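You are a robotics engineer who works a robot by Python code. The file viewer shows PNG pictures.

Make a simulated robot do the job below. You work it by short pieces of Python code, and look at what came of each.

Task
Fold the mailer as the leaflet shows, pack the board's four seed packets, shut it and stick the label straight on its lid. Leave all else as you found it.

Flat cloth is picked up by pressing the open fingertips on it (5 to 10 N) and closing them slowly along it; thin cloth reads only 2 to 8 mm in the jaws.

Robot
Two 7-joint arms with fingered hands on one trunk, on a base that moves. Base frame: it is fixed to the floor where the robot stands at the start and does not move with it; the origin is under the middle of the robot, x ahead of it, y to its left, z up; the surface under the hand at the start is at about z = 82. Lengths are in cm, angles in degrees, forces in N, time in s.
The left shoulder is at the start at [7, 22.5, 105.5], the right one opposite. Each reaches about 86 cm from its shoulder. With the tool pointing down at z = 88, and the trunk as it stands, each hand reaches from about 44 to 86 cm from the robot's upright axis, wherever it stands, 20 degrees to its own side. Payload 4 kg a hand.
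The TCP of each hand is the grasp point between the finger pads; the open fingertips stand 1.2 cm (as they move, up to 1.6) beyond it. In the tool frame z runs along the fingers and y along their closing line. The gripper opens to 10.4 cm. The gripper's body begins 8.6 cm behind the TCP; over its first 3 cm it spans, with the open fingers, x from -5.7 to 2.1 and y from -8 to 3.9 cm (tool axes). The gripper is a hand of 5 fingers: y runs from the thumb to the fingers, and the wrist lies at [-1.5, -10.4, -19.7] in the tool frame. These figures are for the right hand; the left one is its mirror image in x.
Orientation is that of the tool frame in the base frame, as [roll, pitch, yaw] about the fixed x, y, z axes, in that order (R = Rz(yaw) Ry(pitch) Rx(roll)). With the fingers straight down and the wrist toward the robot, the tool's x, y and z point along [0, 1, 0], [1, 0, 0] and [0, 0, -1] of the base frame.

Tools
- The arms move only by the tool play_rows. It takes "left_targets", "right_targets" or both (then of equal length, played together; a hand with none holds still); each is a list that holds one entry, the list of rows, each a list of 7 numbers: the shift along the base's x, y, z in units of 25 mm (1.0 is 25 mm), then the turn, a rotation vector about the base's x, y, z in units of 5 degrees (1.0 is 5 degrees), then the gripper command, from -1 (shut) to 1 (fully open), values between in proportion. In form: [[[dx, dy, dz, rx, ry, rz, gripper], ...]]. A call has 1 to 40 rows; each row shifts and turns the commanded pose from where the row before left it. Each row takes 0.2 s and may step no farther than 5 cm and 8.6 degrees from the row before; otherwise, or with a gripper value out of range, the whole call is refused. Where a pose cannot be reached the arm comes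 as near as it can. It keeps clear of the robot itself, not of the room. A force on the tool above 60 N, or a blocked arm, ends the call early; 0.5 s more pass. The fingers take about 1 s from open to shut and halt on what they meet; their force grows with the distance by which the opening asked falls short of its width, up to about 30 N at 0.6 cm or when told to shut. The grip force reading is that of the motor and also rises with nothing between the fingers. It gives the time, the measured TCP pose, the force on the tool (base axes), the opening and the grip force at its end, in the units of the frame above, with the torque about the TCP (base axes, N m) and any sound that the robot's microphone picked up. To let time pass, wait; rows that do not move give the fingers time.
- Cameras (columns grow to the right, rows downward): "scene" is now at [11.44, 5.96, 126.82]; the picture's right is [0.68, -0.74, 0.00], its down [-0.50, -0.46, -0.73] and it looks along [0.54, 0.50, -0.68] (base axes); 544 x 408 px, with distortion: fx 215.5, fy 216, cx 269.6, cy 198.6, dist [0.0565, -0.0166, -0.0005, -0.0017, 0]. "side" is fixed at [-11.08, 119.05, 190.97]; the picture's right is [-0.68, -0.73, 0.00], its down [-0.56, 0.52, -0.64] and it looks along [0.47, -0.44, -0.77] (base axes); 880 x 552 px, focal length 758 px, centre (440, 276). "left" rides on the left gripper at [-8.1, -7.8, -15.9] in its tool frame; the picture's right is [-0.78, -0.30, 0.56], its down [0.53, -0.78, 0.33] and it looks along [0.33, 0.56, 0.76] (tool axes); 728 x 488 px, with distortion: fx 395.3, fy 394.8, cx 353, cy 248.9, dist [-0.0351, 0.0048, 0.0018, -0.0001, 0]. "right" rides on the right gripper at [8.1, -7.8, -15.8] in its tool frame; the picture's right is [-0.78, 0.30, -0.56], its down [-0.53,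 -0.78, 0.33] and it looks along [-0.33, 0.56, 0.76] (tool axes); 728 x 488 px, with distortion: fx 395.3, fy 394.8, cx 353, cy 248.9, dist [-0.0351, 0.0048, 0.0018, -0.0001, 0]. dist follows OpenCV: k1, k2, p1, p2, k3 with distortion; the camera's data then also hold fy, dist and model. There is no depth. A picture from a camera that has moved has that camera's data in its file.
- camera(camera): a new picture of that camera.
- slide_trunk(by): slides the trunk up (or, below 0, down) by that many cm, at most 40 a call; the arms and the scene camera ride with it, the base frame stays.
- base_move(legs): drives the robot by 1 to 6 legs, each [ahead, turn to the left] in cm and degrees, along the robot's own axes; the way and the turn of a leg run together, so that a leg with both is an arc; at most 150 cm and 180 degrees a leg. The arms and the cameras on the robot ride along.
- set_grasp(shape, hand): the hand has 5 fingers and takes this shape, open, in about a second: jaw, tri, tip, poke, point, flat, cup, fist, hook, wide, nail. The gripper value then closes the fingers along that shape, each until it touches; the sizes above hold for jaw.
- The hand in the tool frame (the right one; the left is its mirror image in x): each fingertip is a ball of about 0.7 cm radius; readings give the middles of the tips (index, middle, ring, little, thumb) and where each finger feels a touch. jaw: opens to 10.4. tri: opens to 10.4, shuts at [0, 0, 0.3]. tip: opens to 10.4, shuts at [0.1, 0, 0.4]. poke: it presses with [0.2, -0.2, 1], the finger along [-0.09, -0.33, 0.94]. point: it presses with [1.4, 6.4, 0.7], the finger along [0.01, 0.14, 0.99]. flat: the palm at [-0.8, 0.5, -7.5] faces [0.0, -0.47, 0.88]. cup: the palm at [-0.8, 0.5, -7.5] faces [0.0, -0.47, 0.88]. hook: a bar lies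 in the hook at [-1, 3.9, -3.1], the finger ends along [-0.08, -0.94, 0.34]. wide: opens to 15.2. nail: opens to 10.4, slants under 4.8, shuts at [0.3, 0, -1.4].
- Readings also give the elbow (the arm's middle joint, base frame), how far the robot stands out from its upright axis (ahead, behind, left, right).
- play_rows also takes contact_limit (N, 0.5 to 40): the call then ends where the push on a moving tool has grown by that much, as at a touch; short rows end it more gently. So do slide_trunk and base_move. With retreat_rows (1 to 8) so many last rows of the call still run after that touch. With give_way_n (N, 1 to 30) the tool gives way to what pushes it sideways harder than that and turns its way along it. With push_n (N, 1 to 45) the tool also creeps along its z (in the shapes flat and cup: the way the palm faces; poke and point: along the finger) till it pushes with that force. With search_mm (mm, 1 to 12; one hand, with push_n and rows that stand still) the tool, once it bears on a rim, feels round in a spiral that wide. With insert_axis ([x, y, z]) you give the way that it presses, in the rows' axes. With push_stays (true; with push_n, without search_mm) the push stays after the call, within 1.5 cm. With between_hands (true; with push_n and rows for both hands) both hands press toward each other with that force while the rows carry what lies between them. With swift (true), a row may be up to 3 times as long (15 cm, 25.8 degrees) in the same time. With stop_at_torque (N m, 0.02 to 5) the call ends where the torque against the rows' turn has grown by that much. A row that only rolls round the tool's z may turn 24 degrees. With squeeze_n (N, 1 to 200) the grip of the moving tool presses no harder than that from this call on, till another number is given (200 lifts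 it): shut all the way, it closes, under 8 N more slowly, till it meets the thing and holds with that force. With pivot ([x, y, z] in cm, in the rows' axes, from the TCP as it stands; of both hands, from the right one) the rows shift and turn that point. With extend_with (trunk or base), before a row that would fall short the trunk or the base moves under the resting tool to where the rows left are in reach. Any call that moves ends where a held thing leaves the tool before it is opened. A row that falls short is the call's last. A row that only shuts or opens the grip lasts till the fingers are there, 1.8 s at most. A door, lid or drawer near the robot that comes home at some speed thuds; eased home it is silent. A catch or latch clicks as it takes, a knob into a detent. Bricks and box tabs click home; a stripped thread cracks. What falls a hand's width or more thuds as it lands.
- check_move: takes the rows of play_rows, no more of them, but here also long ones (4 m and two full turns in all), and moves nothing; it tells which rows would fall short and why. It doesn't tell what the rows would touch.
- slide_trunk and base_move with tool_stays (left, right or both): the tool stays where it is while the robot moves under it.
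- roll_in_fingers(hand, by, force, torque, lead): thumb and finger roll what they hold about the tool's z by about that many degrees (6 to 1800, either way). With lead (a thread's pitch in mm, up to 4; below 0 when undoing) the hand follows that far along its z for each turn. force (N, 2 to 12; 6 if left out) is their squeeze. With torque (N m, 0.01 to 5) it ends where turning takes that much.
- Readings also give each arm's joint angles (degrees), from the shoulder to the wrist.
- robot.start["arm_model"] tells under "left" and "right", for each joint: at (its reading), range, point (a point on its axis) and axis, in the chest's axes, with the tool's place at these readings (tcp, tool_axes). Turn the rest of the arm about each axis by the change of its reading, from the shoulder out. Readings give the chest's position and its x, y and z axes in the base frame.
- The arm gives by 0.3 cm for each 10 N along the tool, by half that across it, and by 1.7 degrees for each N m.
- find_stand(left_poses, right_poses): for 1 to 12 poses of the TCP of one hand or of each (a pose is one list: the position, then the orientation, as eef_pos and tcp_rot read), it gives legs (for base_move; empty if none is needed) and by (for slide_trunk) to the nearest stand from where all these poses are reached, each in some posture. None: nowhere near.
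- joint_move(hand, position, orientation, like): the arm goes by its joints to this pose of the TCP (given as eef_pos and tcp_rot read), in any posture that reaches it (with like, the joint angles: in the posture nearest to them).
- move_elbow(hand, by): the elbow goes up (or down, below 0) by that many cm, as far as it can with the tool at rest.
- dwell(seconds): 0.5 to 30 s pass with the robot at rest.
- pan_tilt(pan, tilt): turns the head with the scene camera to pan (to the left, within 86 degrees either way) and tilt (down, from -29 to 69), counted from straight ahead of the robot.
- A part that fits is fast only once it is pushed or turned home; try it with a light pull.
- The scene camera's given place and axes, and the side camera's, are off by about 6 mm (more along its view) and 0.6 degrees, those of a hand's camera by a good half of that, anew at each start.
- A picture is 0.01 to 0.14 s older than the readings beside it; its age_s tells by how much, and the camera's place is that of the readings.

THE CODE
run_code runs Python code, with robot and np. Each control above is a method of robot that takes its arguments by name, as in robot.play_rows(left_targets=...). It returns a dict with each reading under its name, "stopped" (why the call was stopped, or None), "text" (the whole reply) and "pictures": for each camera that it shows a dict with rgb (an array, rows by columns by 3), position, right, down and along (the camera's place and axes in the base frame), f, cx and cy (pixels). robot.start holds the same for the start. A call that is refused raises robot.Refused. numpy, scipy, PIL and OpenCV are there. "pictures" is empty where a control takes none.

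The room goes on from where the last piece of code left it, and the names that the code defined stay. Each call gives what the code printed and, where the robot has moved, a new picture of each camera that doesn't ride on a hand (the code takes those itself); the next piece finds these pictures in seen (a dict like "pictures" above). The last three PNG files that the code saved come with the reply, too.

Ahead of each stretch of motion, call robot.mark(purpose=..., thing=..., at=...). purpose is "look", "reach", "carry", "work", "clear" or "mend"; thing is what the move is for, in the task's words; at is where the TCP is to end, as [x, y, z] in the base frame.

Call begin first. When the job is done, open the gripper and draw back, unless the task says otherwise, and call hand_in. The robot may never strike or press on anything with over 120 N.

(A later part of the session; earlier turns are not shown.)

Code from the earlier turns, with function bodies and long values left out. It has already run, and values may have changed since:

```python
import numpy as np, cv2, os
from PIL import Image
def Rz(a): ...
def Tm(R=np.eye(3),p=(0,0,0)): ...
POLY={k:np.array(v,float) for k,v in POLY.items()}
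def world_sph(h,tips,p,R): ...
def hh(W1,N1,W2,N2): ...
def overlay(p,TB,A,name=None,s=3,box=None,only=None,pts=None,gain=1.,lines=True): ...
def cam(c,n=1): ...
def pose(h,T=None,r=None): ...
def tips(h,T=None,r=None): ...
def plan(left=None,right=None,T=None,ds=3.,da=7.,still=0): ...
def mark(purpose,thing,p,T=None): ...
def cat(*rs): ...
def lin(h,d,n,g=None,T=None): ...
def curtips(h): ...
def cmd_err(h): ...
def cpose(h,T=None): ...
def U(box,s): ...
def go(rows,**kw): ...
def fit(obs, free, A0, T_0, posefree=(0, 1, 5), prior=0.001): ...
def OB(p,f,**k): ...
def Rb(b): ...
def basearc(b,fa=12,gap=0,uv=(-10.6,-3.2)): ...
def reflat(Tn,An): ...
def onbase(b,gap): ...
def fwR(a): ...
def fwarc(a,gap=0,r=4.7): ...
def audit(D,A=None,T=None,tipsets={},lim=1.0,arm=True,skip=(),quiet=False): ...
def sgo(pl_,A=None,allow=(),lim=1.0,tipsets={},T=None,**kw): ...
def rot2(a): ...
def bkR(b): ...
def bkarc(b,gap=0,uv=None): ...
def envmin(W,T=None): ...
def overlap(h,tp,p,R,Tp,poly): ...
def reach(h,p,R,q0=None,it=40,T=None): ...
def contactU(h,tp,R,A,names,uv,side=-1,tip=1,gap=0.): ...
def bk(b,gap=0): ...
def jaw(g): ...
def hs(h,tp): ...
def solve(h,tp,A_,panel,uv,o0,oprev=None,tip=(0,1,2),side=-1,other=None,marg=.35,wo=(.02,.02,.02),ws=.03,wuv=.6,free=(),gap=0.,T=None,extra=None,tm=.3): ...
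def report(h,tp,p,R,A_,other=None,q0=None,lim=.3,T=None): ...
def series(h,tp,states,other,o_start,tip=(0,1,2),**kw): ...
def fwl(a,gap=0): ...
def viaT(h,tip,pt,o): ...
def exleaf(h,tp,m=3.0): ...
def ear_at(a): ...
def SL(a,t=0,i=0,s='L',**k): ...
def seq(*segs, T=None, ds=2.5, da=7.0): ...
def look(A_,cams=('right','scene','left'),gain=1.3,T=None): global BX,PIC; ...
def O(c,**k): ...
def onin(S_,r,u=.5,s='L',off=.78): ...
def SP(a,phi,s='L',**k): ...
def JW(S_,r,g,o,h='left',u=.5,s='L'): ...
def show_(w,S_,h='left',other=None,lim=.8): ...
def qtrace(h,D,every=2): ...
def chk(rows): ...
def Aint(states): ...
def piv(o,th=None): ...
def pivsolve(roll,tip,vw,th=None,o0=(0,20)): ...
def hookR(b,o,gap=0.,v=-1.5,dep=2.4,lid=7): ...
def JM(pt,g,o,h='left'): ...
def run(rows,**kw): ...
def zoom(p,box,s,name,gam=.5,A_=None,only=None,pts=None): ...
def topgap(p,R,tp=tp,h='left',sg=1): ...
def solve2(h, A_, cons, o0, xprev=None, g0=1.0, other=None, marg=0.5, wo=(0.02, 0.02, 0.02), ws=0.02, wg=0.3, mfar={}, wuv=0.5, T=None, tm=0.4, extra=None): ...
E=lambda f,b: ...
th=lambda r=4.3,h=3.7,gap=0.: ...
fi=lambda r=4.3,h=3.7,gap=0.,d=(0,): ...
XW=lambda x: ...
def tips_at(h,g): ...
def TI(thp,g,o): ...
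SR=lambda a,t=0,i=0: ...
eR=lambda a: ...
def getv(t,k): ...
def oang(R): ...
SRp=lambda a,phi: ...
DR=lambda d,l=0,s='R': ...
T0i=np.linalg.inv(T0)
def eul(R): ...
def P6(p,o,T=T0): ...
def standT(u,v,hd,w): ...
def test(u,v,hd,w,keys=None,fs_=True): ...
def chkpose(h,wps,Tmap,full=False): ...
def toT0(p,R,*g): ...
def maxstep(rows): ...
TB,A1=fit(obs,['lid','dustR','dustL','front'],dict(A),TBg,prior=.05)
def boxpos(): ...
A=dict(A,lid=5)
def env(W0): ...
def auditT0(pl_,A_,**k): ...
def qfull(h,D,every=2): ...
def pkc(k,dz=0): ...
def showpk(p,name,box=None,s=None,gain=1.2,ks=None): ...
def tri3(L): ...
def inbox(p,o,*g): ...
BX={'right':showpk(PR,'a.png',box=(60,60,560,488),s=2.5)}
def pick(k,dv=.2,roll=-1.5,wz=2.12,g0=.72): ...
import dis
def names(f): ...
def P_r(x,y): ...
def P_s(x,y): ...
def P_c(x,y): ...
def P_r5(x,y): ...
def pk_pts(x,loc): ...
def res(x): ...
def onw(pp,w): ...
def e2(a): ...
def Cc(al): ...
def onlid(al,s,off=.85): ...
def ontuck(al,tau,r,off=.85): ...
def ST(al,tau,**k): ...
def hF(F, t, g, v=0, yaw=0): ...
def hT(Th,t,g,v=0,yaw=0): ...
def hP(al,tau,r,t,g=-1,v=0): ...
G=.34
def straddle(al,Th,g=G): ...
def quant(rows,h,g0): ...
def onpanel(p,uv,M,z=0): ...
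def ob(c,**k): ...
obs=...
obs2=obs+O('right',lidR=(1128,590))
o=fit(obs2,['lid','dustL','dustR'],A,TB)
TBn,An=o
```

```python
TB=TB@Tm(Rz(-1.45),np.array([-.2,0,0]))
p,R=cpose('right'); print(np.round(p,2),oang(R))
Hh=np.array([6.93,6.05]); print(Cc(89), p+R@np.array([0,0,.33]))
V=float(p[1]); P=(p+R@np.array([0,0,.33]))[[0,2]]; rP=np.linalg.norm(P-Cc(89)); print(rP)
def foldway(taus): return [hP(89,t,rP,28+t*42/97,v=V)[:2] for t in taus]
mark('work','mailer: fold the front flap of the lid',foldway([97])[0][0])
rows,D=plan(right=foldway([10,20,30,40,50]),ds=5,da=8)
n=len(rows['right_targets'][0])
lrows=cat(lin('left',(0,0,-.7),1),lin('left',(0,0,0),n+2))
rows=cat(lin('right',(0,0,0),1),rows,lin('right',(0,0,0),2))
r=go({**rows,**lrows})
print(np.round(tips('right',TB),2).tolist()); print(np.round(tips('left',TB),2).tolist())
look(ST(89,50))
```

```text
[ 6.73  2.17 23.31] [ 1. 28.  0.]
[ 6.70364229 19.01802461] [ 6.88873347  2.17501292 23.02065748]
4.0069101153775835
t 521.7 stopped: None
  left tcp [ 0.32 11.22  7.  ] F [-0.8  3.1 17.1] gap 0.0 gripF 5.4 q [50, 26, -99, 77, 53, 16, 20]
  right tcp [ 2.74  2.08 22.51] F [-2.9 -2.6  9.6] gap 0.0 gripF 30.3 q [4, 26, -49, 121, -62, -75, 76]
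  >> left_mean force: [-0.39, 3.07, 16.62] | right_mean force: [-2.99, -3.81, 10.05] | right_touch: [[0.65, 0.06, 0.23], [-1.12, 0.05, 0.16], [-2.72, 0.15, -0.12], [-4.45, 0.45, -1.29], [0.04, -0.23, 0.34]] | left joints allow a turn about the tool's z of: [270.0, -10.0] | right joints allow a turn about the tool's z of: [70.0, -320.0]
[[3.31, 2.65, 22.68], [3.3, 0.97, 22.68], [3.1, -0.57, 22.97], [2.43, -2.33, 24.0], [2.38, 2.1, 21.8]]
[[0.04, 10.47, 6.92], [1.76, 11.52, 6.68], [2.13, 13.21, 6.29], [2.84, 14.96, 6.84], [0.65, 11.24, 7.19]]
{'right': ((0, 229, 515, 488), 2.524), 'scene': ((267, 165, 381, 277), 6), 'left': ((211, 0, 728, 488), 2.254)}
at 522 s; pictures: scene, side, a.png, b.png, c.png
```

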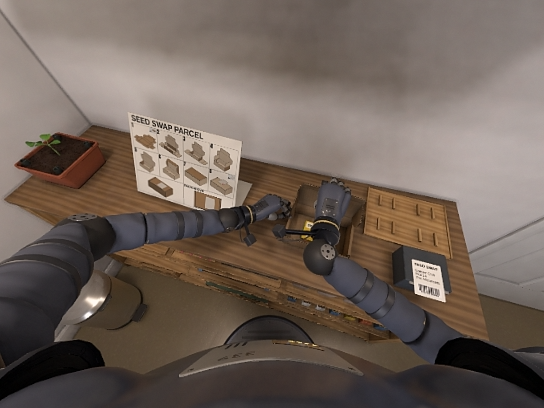

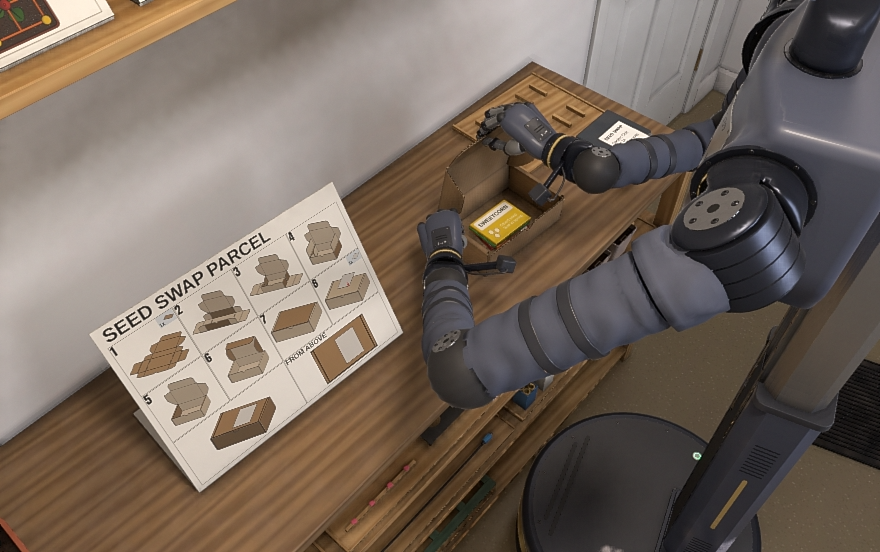

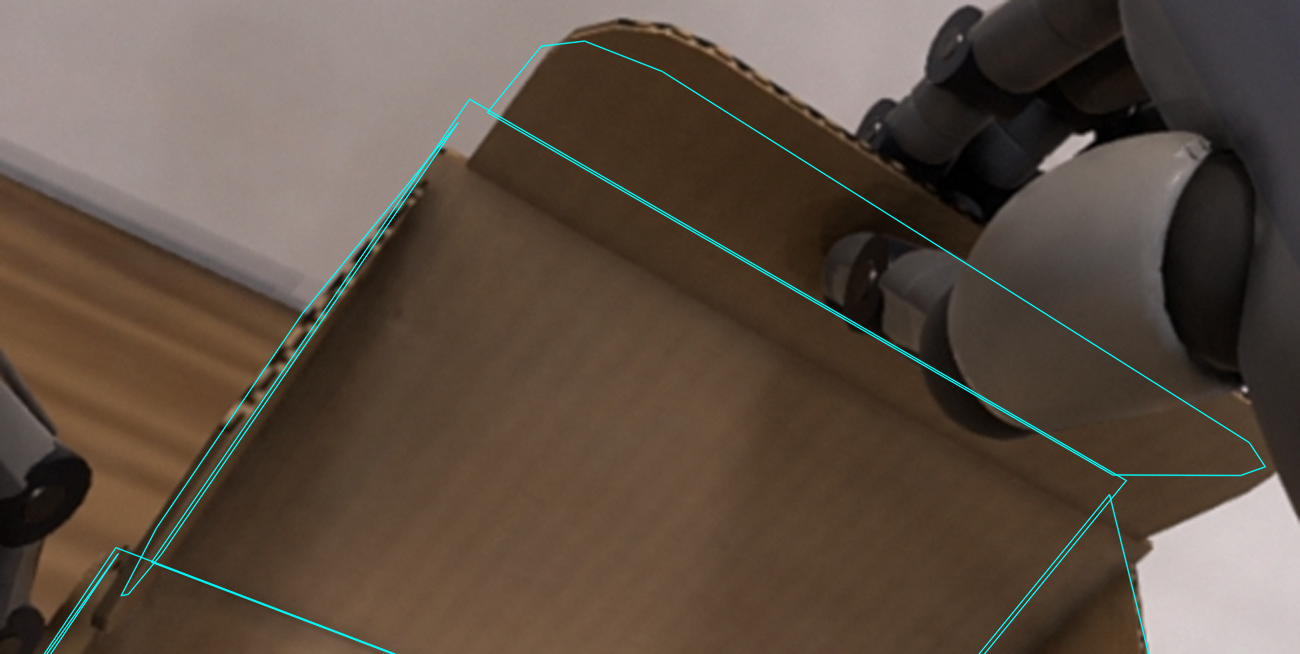

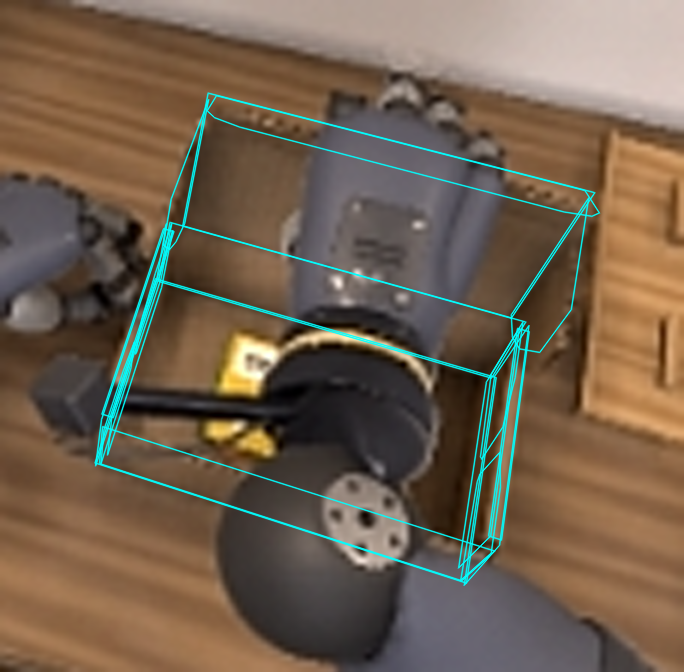

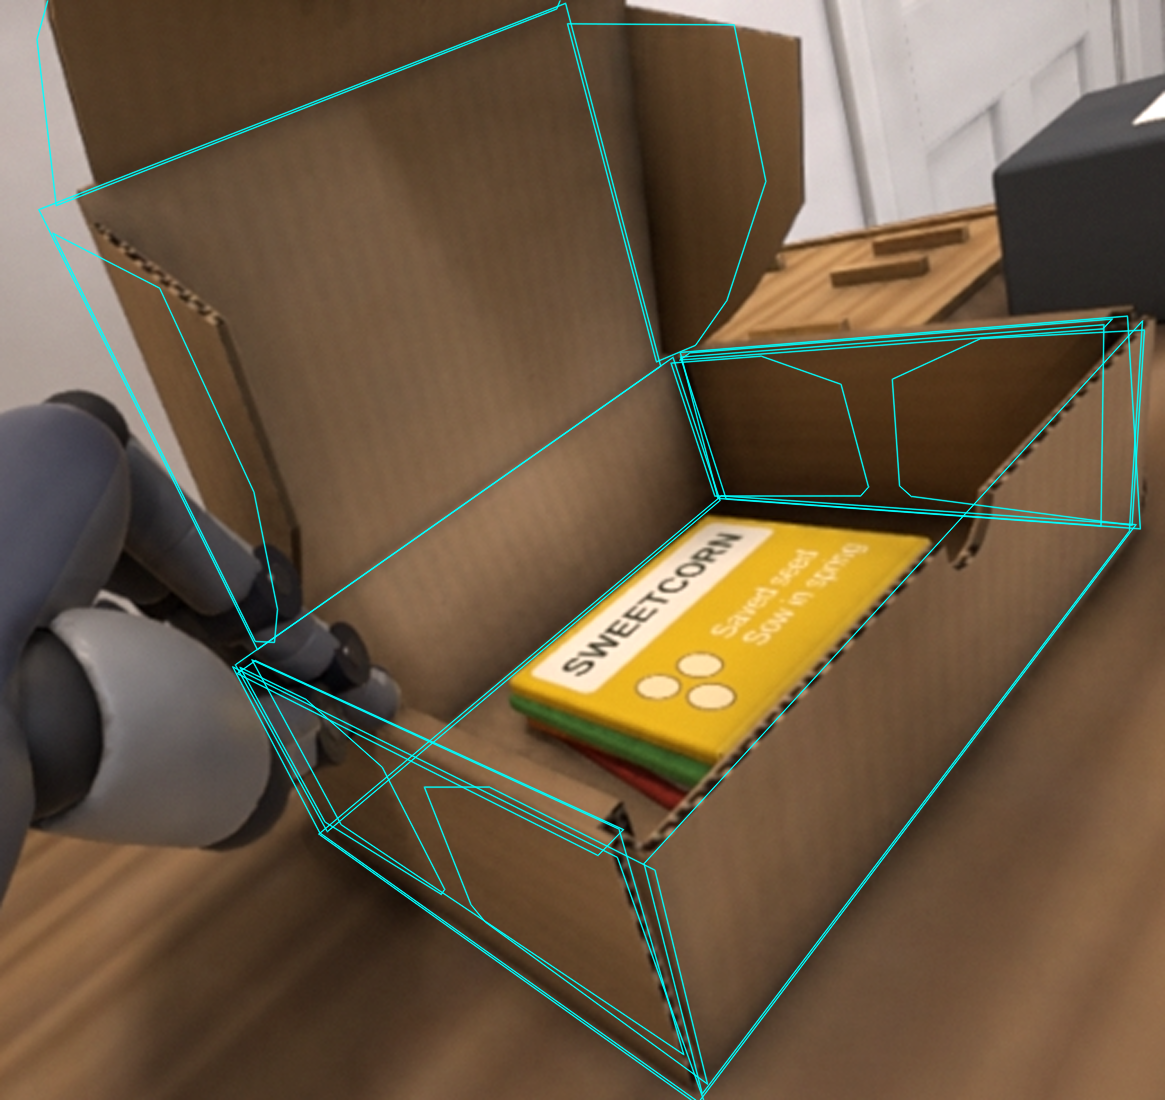

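```python
way=[hP(89,t,rP,tt,v=V)[:2] for t,tt in ((60,55),(70,60),(80,65),(90,70),(97,74),(103,77))]
rows,D=plan(right=way,ds=5,da=8)
rows=cat(rows,lin('right',(0,0,0),2))
bad=audit(D,ST(89,90),lim=.6,skip=('tuck',)); print(chk(rows)); print(qtrace('right',D,2))
WL,NL=world_sph('left',curtips('left'),*pose('left')); hc=hh(WL,NL,*world_sph('right',curtips('right'),*way[-1])); print(hc)
if hc[0]>1.5:
    r=go(rows)
    print(np.round(tips('right',TB),2).tolist())
    look(ST(89,92))
```

```text
rows 4 {'hands': (2.5, "('cam', 'cam')", 3)}
every row is in reach
[[3, -48, -64, -74, 77], [1, -51, -86, -73, 94], [3, -55, -102, -79, 110]]
(98.3, 'index', 'index')
t 523.3 stopped: None
  left tcp [ 0.32 11.22  7.  ] F [ 0.2  3.4 16.7] gap 0.0 gripF 4.8 q [50, 26, -99, 77, 53, 16, 20]
  right tcp [ 2.03  2.21 18.94] F [-1.8 -2.4 11.2] gap 0.0 gripF 30.4 q [4, 24, -57, 94, -102, -81, 109]
  >> left_mean force: [-0.34, 2.55, 16.86] | right_mean force: [-2.1, -3.4, 11.14] | right_touch: [[0.7, 0.11, 0.42], [-1.7, 0.28, 0.93], [-2.68, -0.04, -0.09], -, [-0.08, -0.45, -0.13]] | right joints allow a turn about the tool's z of: [100.0, -270.0]
[[2.46, 2.77, 19.37], [2.58, 0.94, 19.43], [2.06, -0.58, 19.35], [1.05, -2.02, 19.53], [2.08, 2.07, 18.14]]
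{'right': ((0, 228, 564, 488), 2.305), 'scene': ((267, 165, 380, 277), 6), 'left': ((212, 0, 728, 488), 2.254)}
at 523 s; pictures: scene, side, a.png, b.png, c.png
```

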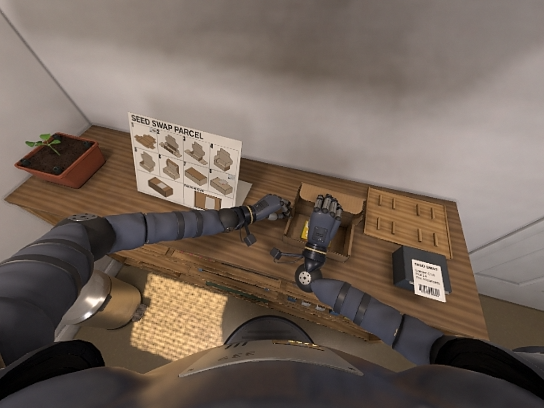

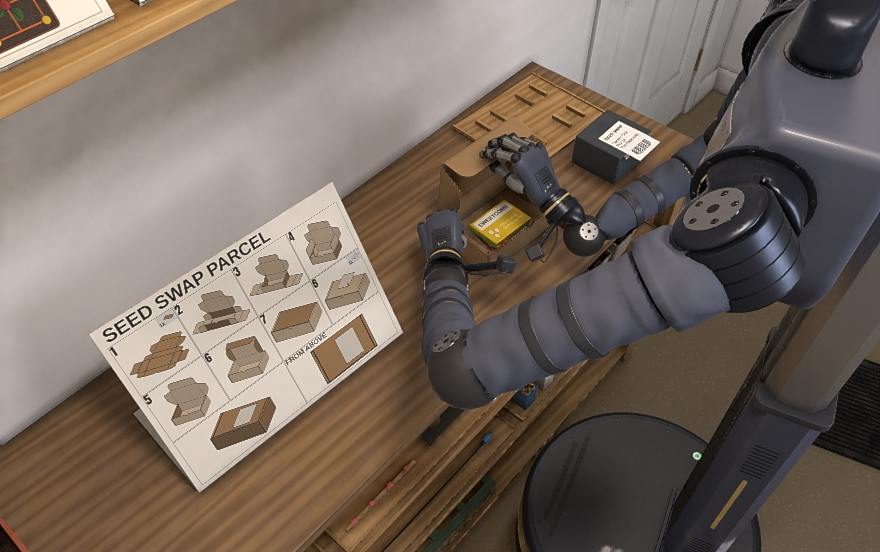

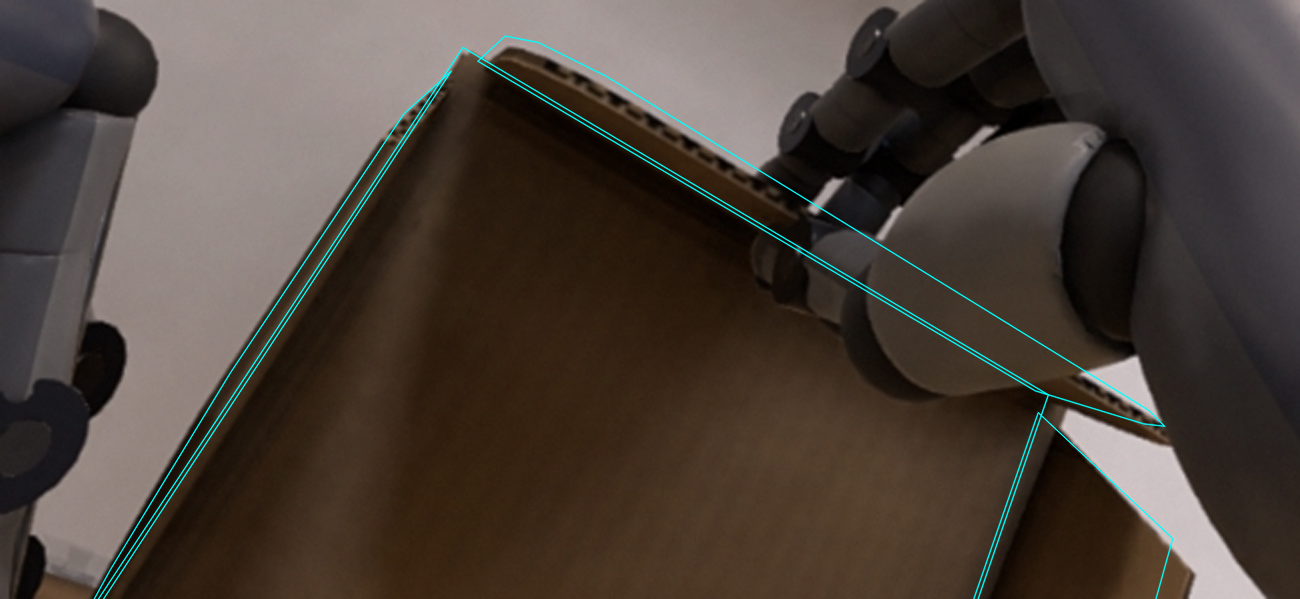

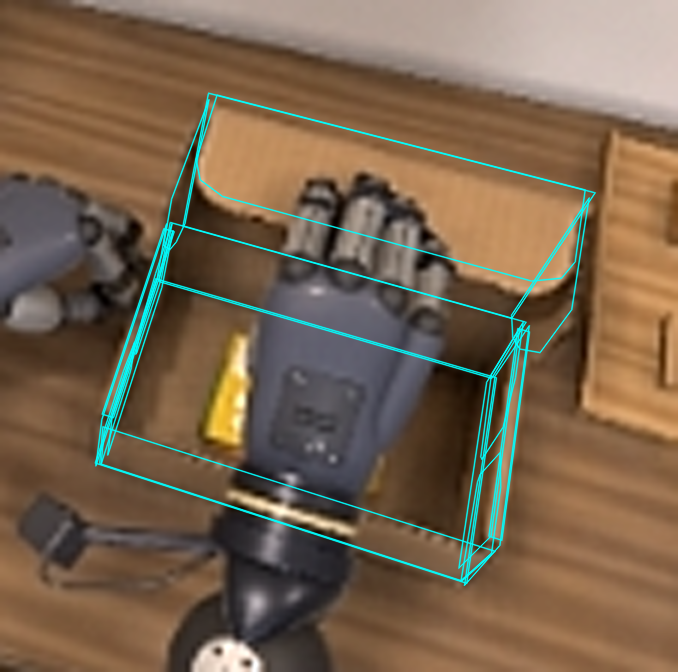

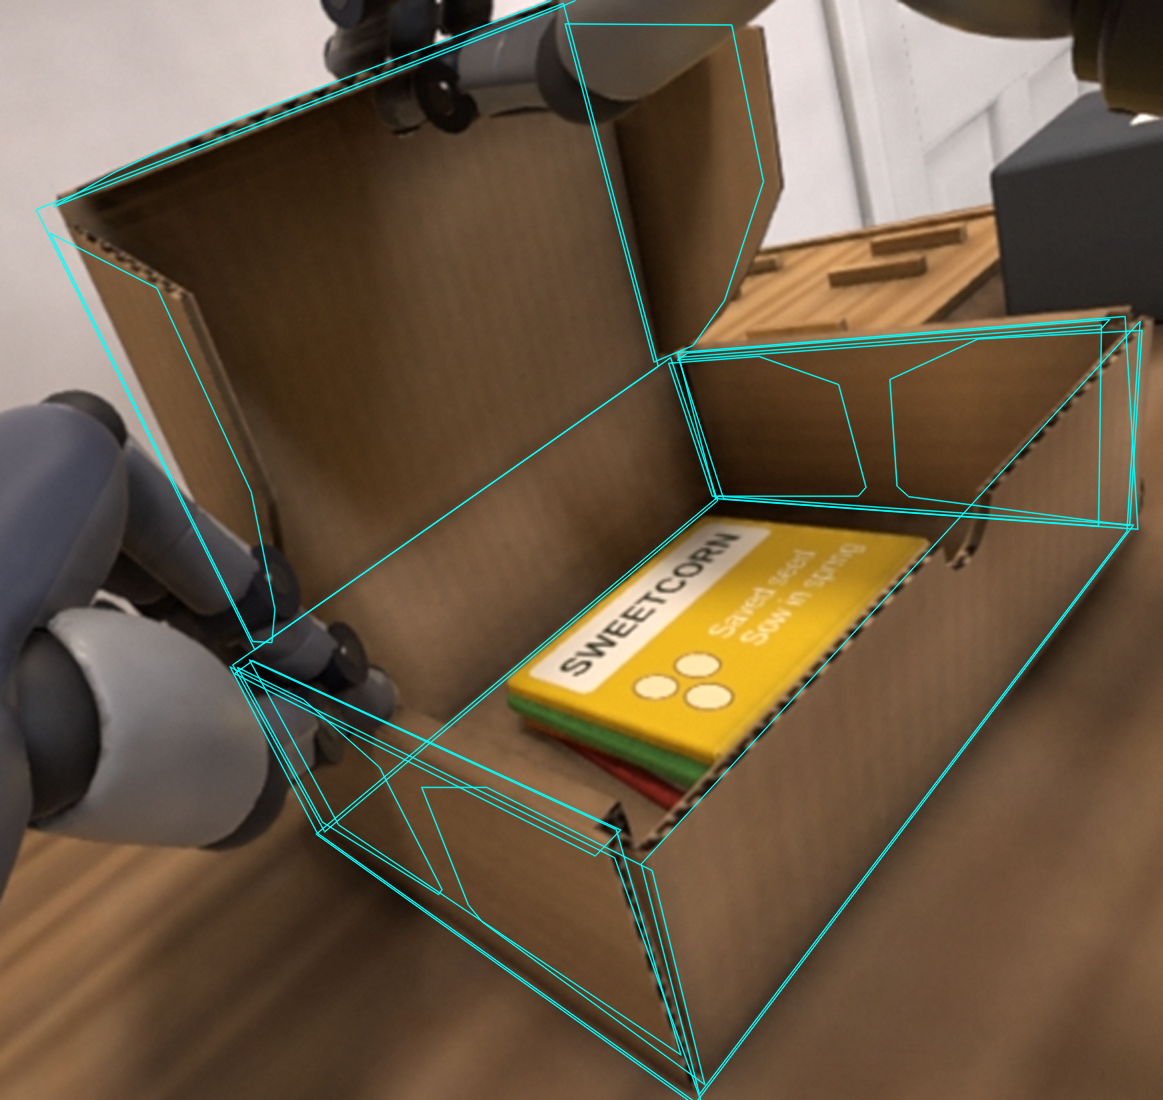

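```python
P0=hF((4.3,24.2),62,G,v=V)
mark('reach','mailer: back of the lid',hF(onlid(88,1.8),10,G,v=V)[0])
p,R=cpose('right')
rows,D=seq(dict(right=[(p+np.array([-.2,0,.7]),R,G)],n=1),dict(right=[(p+np.array([-.3,0,1.2]),R,G)],n=2),dict(right=[P0],ds=1.5,da=6))
for x in rows['right_targets'][0]: x[6]=G
bad=audit(D,ST(88,46),lim=.4,tipsets={'right':jaw(G)})
r=go(rows)
print(np.round(tips('right',TB),2).tolist())
look(ST(88,46))
```

```text
rows 6 {'right tuck': (-0.86, 'index', 0), 'hands': (2.5, "('cam', 'cam')", 4)}
t 525.6 stopped: None
  left tcp [ 0.33 11.22  7.  ] F [-2.9  2.8 16.3] gap 0.0 gripF 5.0 q [50, 26, -99, 77, 53, 16, 20]
  right tcp [ 1.99  2.08 20.9 ] F [ 0.3 -0.   0.7] gap 7.01 gripF 0.1 q [1, 26, -53, 112, -82, -74, 91]
  >> right joints allow a turn about the tool's z of: [90.0, -290.0]
[[4.36, 2.67, 24.43], [4.32, 1.01, 24.42], [3.97, -0.57, 24.67], [2.97, -2.0, 25.09], [0.11, 2.02, 17.01]]
{'right': ((0, 193, 522, 488), 2.49), 'scene': ((267, 165, 382, 277), 6), 'left': ((211, 0, 728, 488), 2.254)}
at 526 s; pictures: scene, side, a.png, b.png, c.png
```

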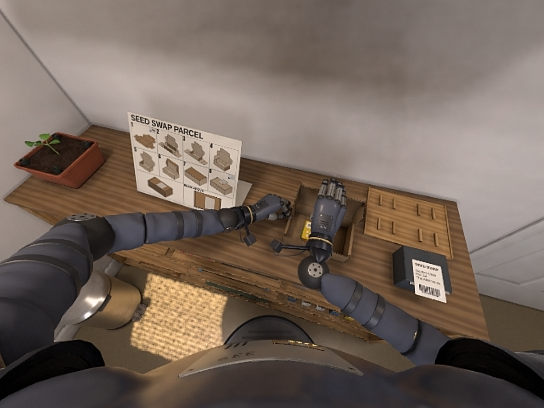

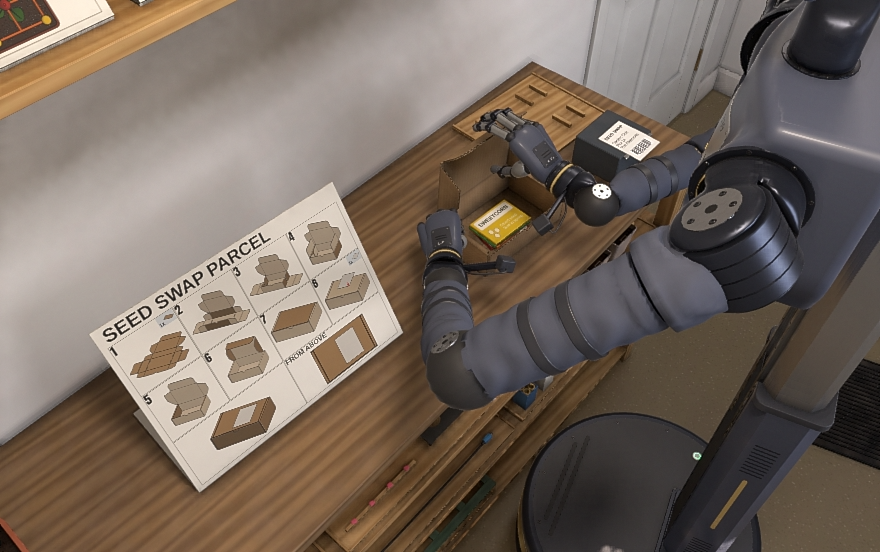

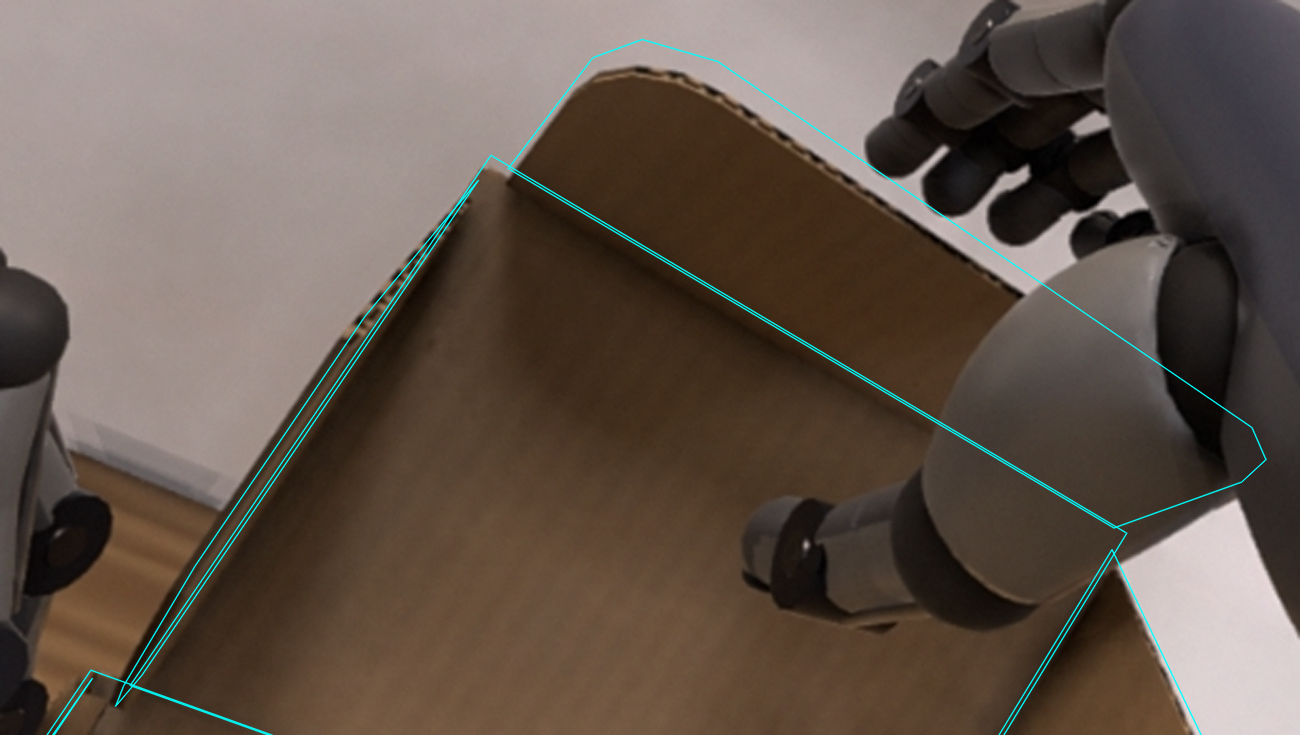

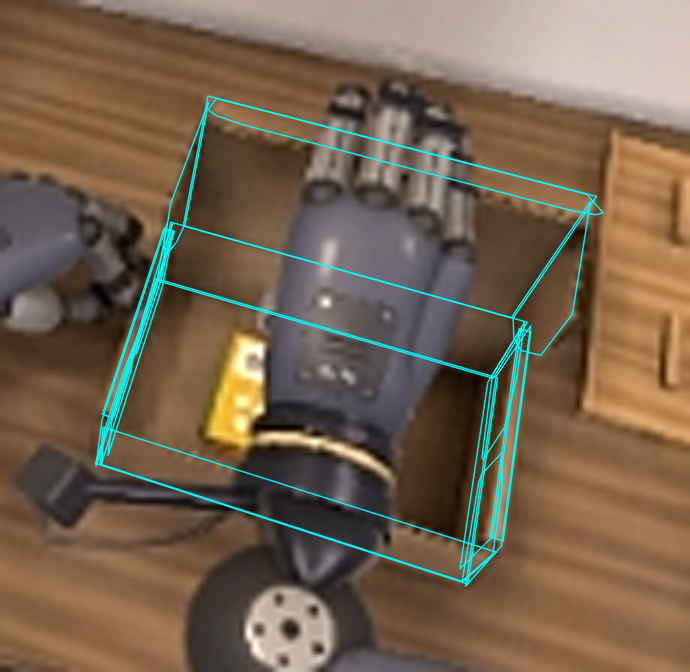

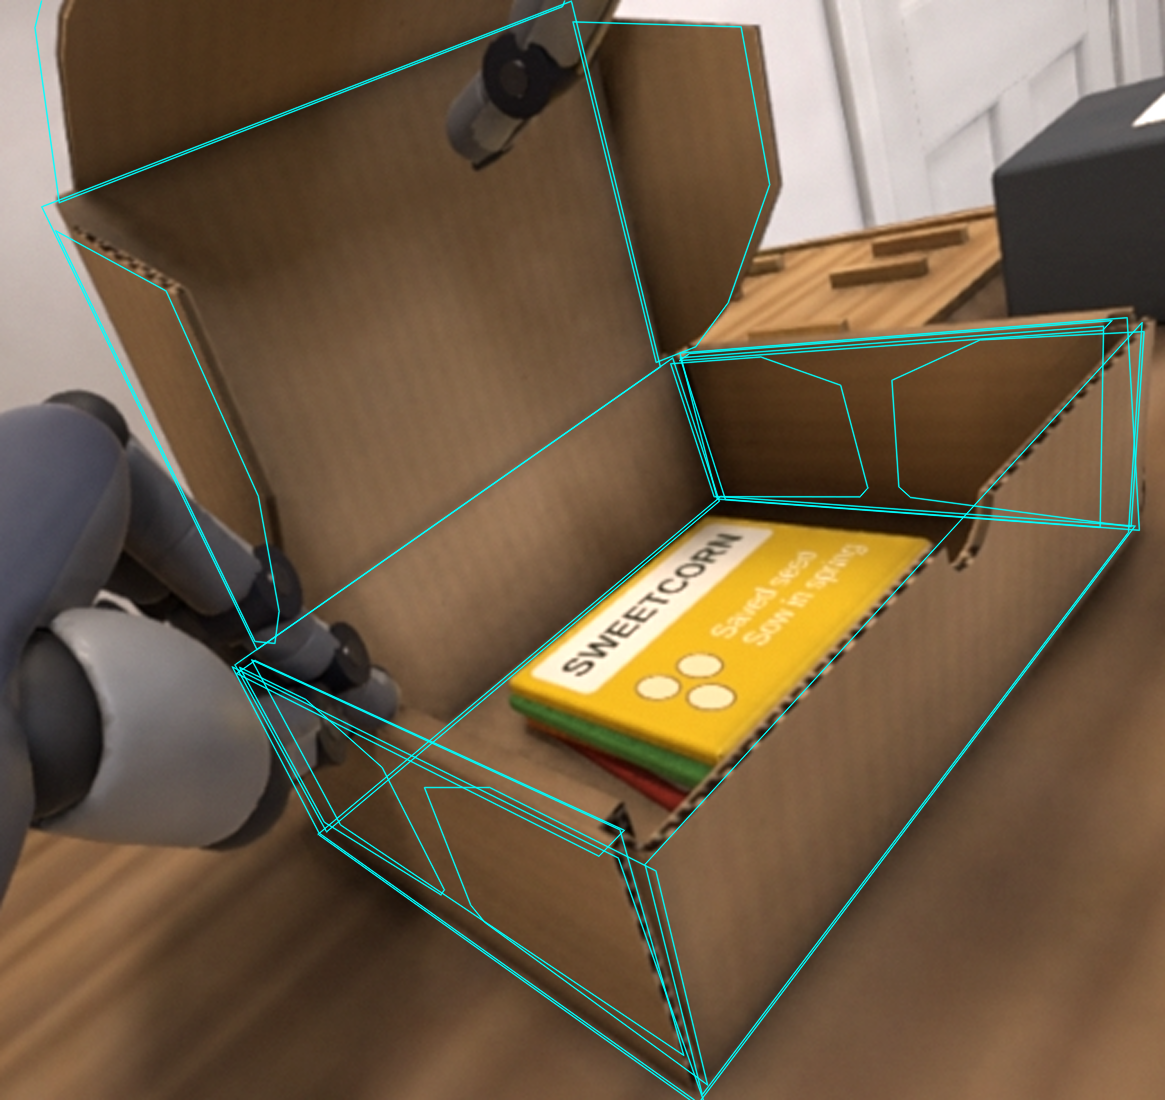

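```python
POLY['tuck']=np.array([[25.95,9.3],[29.4,9.3],[30.7,8.7],[31.35,7.2],[31.35,-7.2],[30.7,-8.7],[29.4,-9.3],[25.95,-9.3]])
way=[hF((6.3,22.6),45,G,v=V),hF((8.0,20.3),27,G,v=V),hF(onlid(87,1.0,1.3),15,G,v=V),hF(onlid(87,1.9,1.0),10,G,v=V)]
rows,D=plan(right=way,ds=2,da=7)
bad=audit(D,ST(87,46),lim=.5,tipsets={'right':jaw(G)}); print(chk(rows),qtrace('right',D,3))
def pullway(als): return [hF(onlid(al,1.9,.8),2+8*(al-28)/59,G,v=V) for al in als]
if min([b[0] for b in bad.values()]+[1])>-.3:
    r=go(rows)
    mark('work','mailer: shut the lid',pullway([55])[0][0])
    rows,D=plan(right=pullway([82,76,70,65,60,55]),ds=2,da=7)
    r=go(rows,contact_limit=9)
    print(np.round(tips('right',TB),2).tolist())
    look(ST(56,46))
```

```text
rows 8 {'right lid': (-0.23, 'little', 8), 'right tuck': (-0.23, 'little', 8)}
every row is in reach [[1, -52, -83, -74, 92], [1, -43, -57, -72, 71], [5, -35, -31, -81, 54]]
Traceback (most recent call last):
  File "code228", line 7, in <module>
    if min([b[0] for b in bad.values()]+[1])>-.3:
                          ^^^^^^^^^^
AttributeError: 'tuple' object has no attribute 'values'
at 526 s; pictures: scene, side
```

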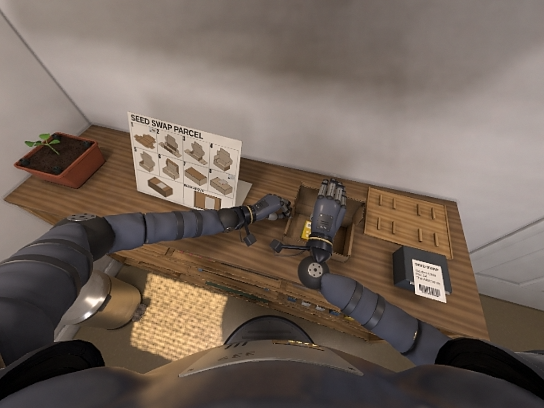

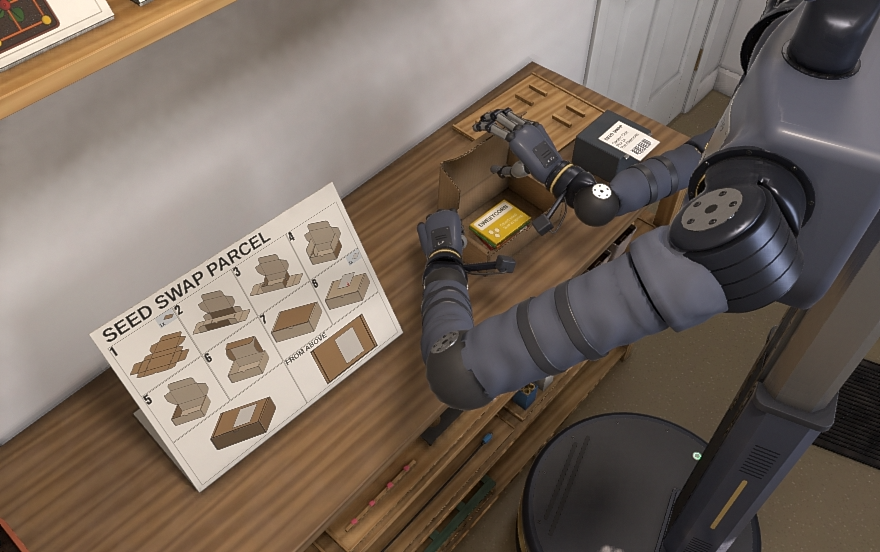

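```python
rows,D=plan(right=way,ds=2,da=7)
r=go(rows)
print(np.round(tips('right',TB),2).tolist())
if r['stopped'] is None and np.linalg.norm(r['right_ft_force'])<5:
    mark('work','mailer: shut the lid',pullway([55])[0][0])
    rows,D=plan(right=pullway([82,76,70,65,60,55]),ds=2,da=7)
    r=go(rows,contact_limit=9)
    print(np.round(tips('right',TB),2).tolist())
look(ST(56,46))
```

```text
t 527.7 stopped: None
  left tcp [ 0.34 11.22  7.  ] F [-1.3  2.6 18. ] gap 0.0 gripF 5.0 q [50, 26, -99, 77, 53, 16, 20]
  right tcp [ 3.09  2.14 16.88] F [ 1.7 -0.2 -0.8] gap 7.01 gripF 0.1 q [12, 20, -34, 120, -14, -90, 52]
  >> right_touch: [-, -, -, [-4.22, 3.39, -1.86], -] | right joints allow a turn about the tool's z of: [60.0, -260.0]
[[7.33, 2.75, 17.18], [7.3, 1.08, 17.2], [7.29, -0.5, 17.63], [7.01, -1.93, 18.68], [-1.13, 2.07, 15.97]]
t 530.7 stopped: None
  left tcp [ 0.35 11.17  6.99] F [-1.9  3.6 18.3] gap 0.0 gripF 4.6 q [50, 26, -99, 77, 53, 16, 20]
  right tcp [-2.99  2.12 15.57] F [ 2.5 -0.7  1.9] gap 7.06 gripF 0.1 q [5, 19, -36, 127, -17, -95, 54]
  >> right_touch: [[0.62, 3.65, 0.7], [-1.14, 3.75, 0.71], -, -, -] | right joints allow a turn about the tool's z of: [50.0, -280.0]
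[[1.26, 2.71, 15.57], [1.23, 1.05, 15.59], [1.24, -0.53, 16.01], [1.26, -2.05, 17.17], [-7.27, 2.07, 14.96]]
{'right': ((78, 160, 547, 488), 2.772), 'scene': ((267, 186, 375, 277), 6), 'left': ((281, 0, 728, 488), 2.254)}
at 531 s; pictures: scene, side, a.png, b.png, c.png
```

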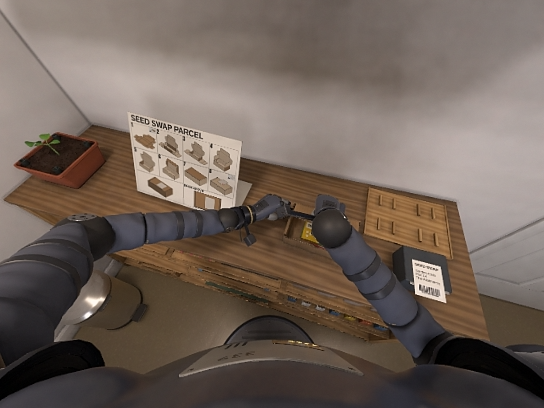

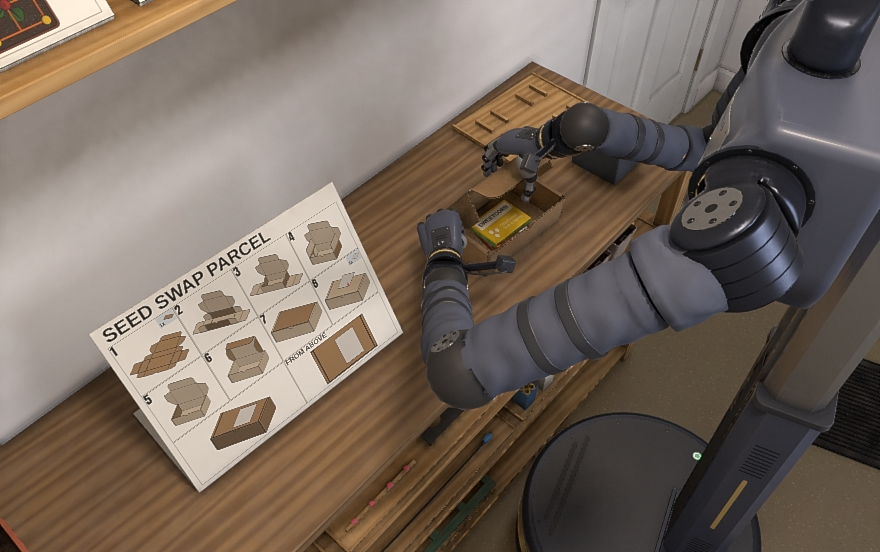

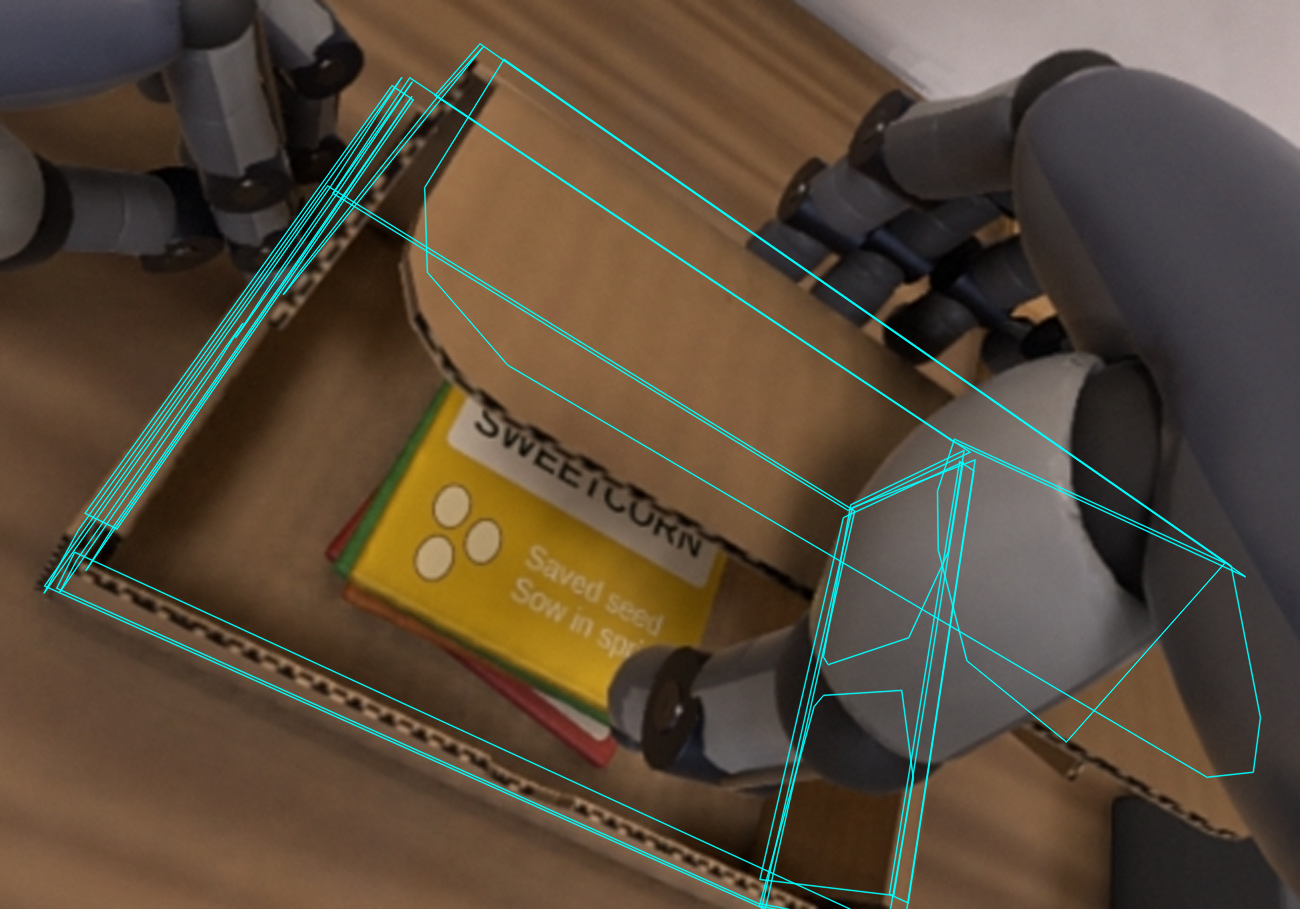

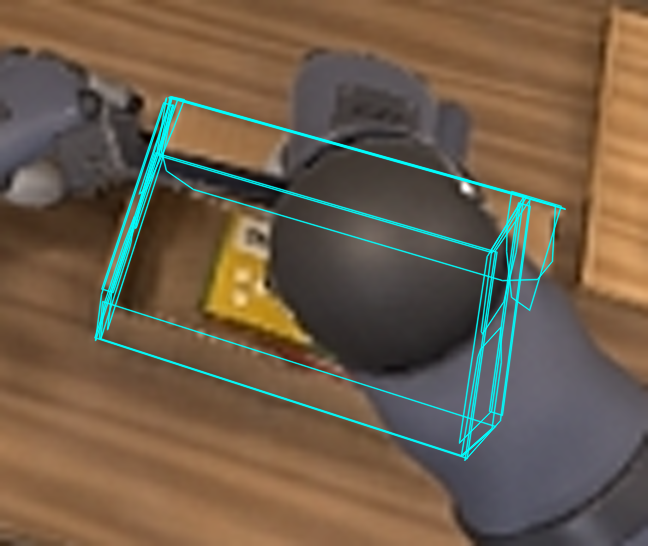

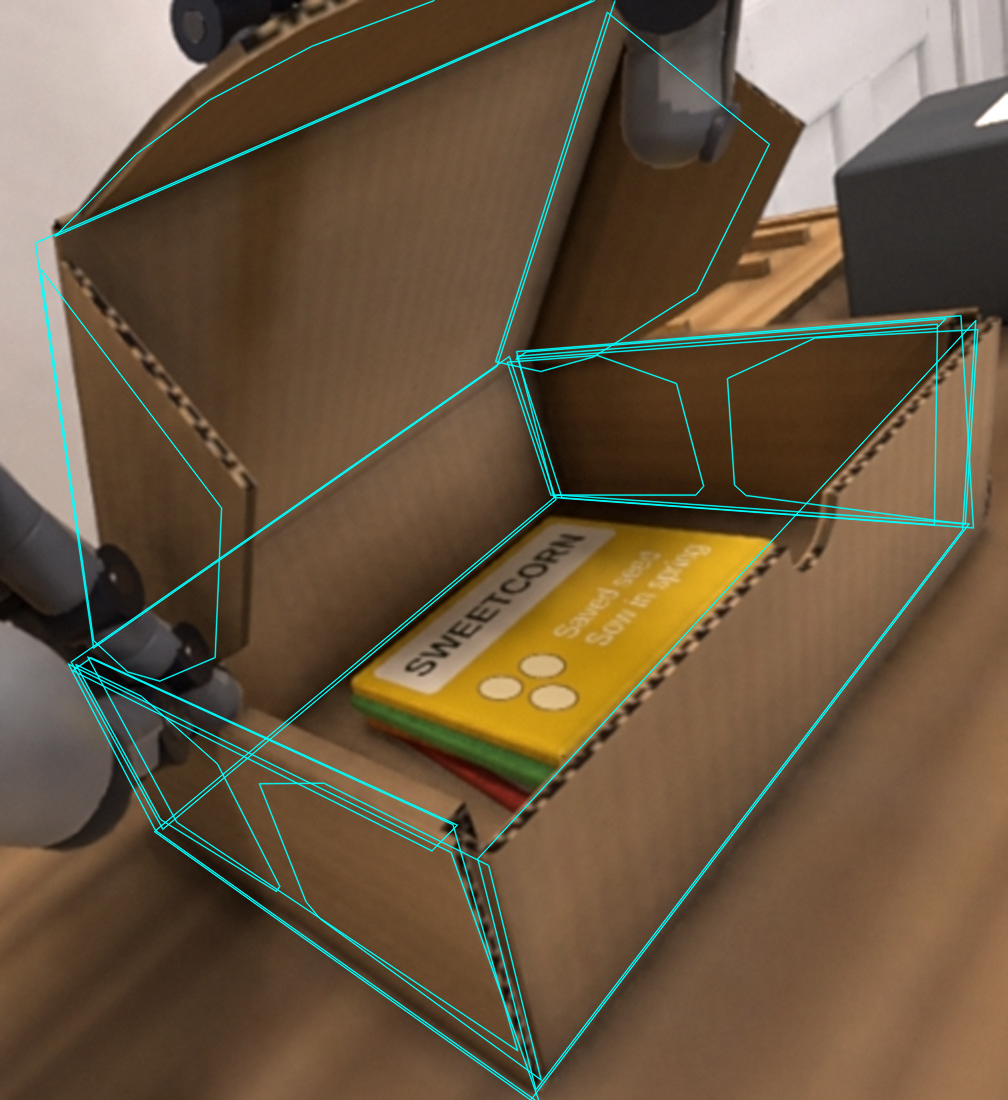

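```python
pl_=cam('left',4); pr=cam('right',4); ps=cam('side',3)
def gz(p,box,s,name,gam=.6):
    x0,y0,x1,y1=box; im=np.clip(p['rgb'][y0:y1,x0:x1].astype(float)/255,0,1)**gam; im=(im-im.min())/(np.percentile(im,99)-im.min())
    Image.fromarray((np.clip(im,0,1)*255).astype('uint8')).resize(((x1-x0)*s,(y1-y0)*s),Image.BICUBIC).save(name)
gz(pl_,(480,90,680,230),6,'a.png',.5)
gz(pr,(130,160,300,330),6,'b.png',.6)
gz(ps,(420,140,580,270),7,'c.png',.6)
```

```text
at 531 s; pictures: a.png, b.png, c.png
```

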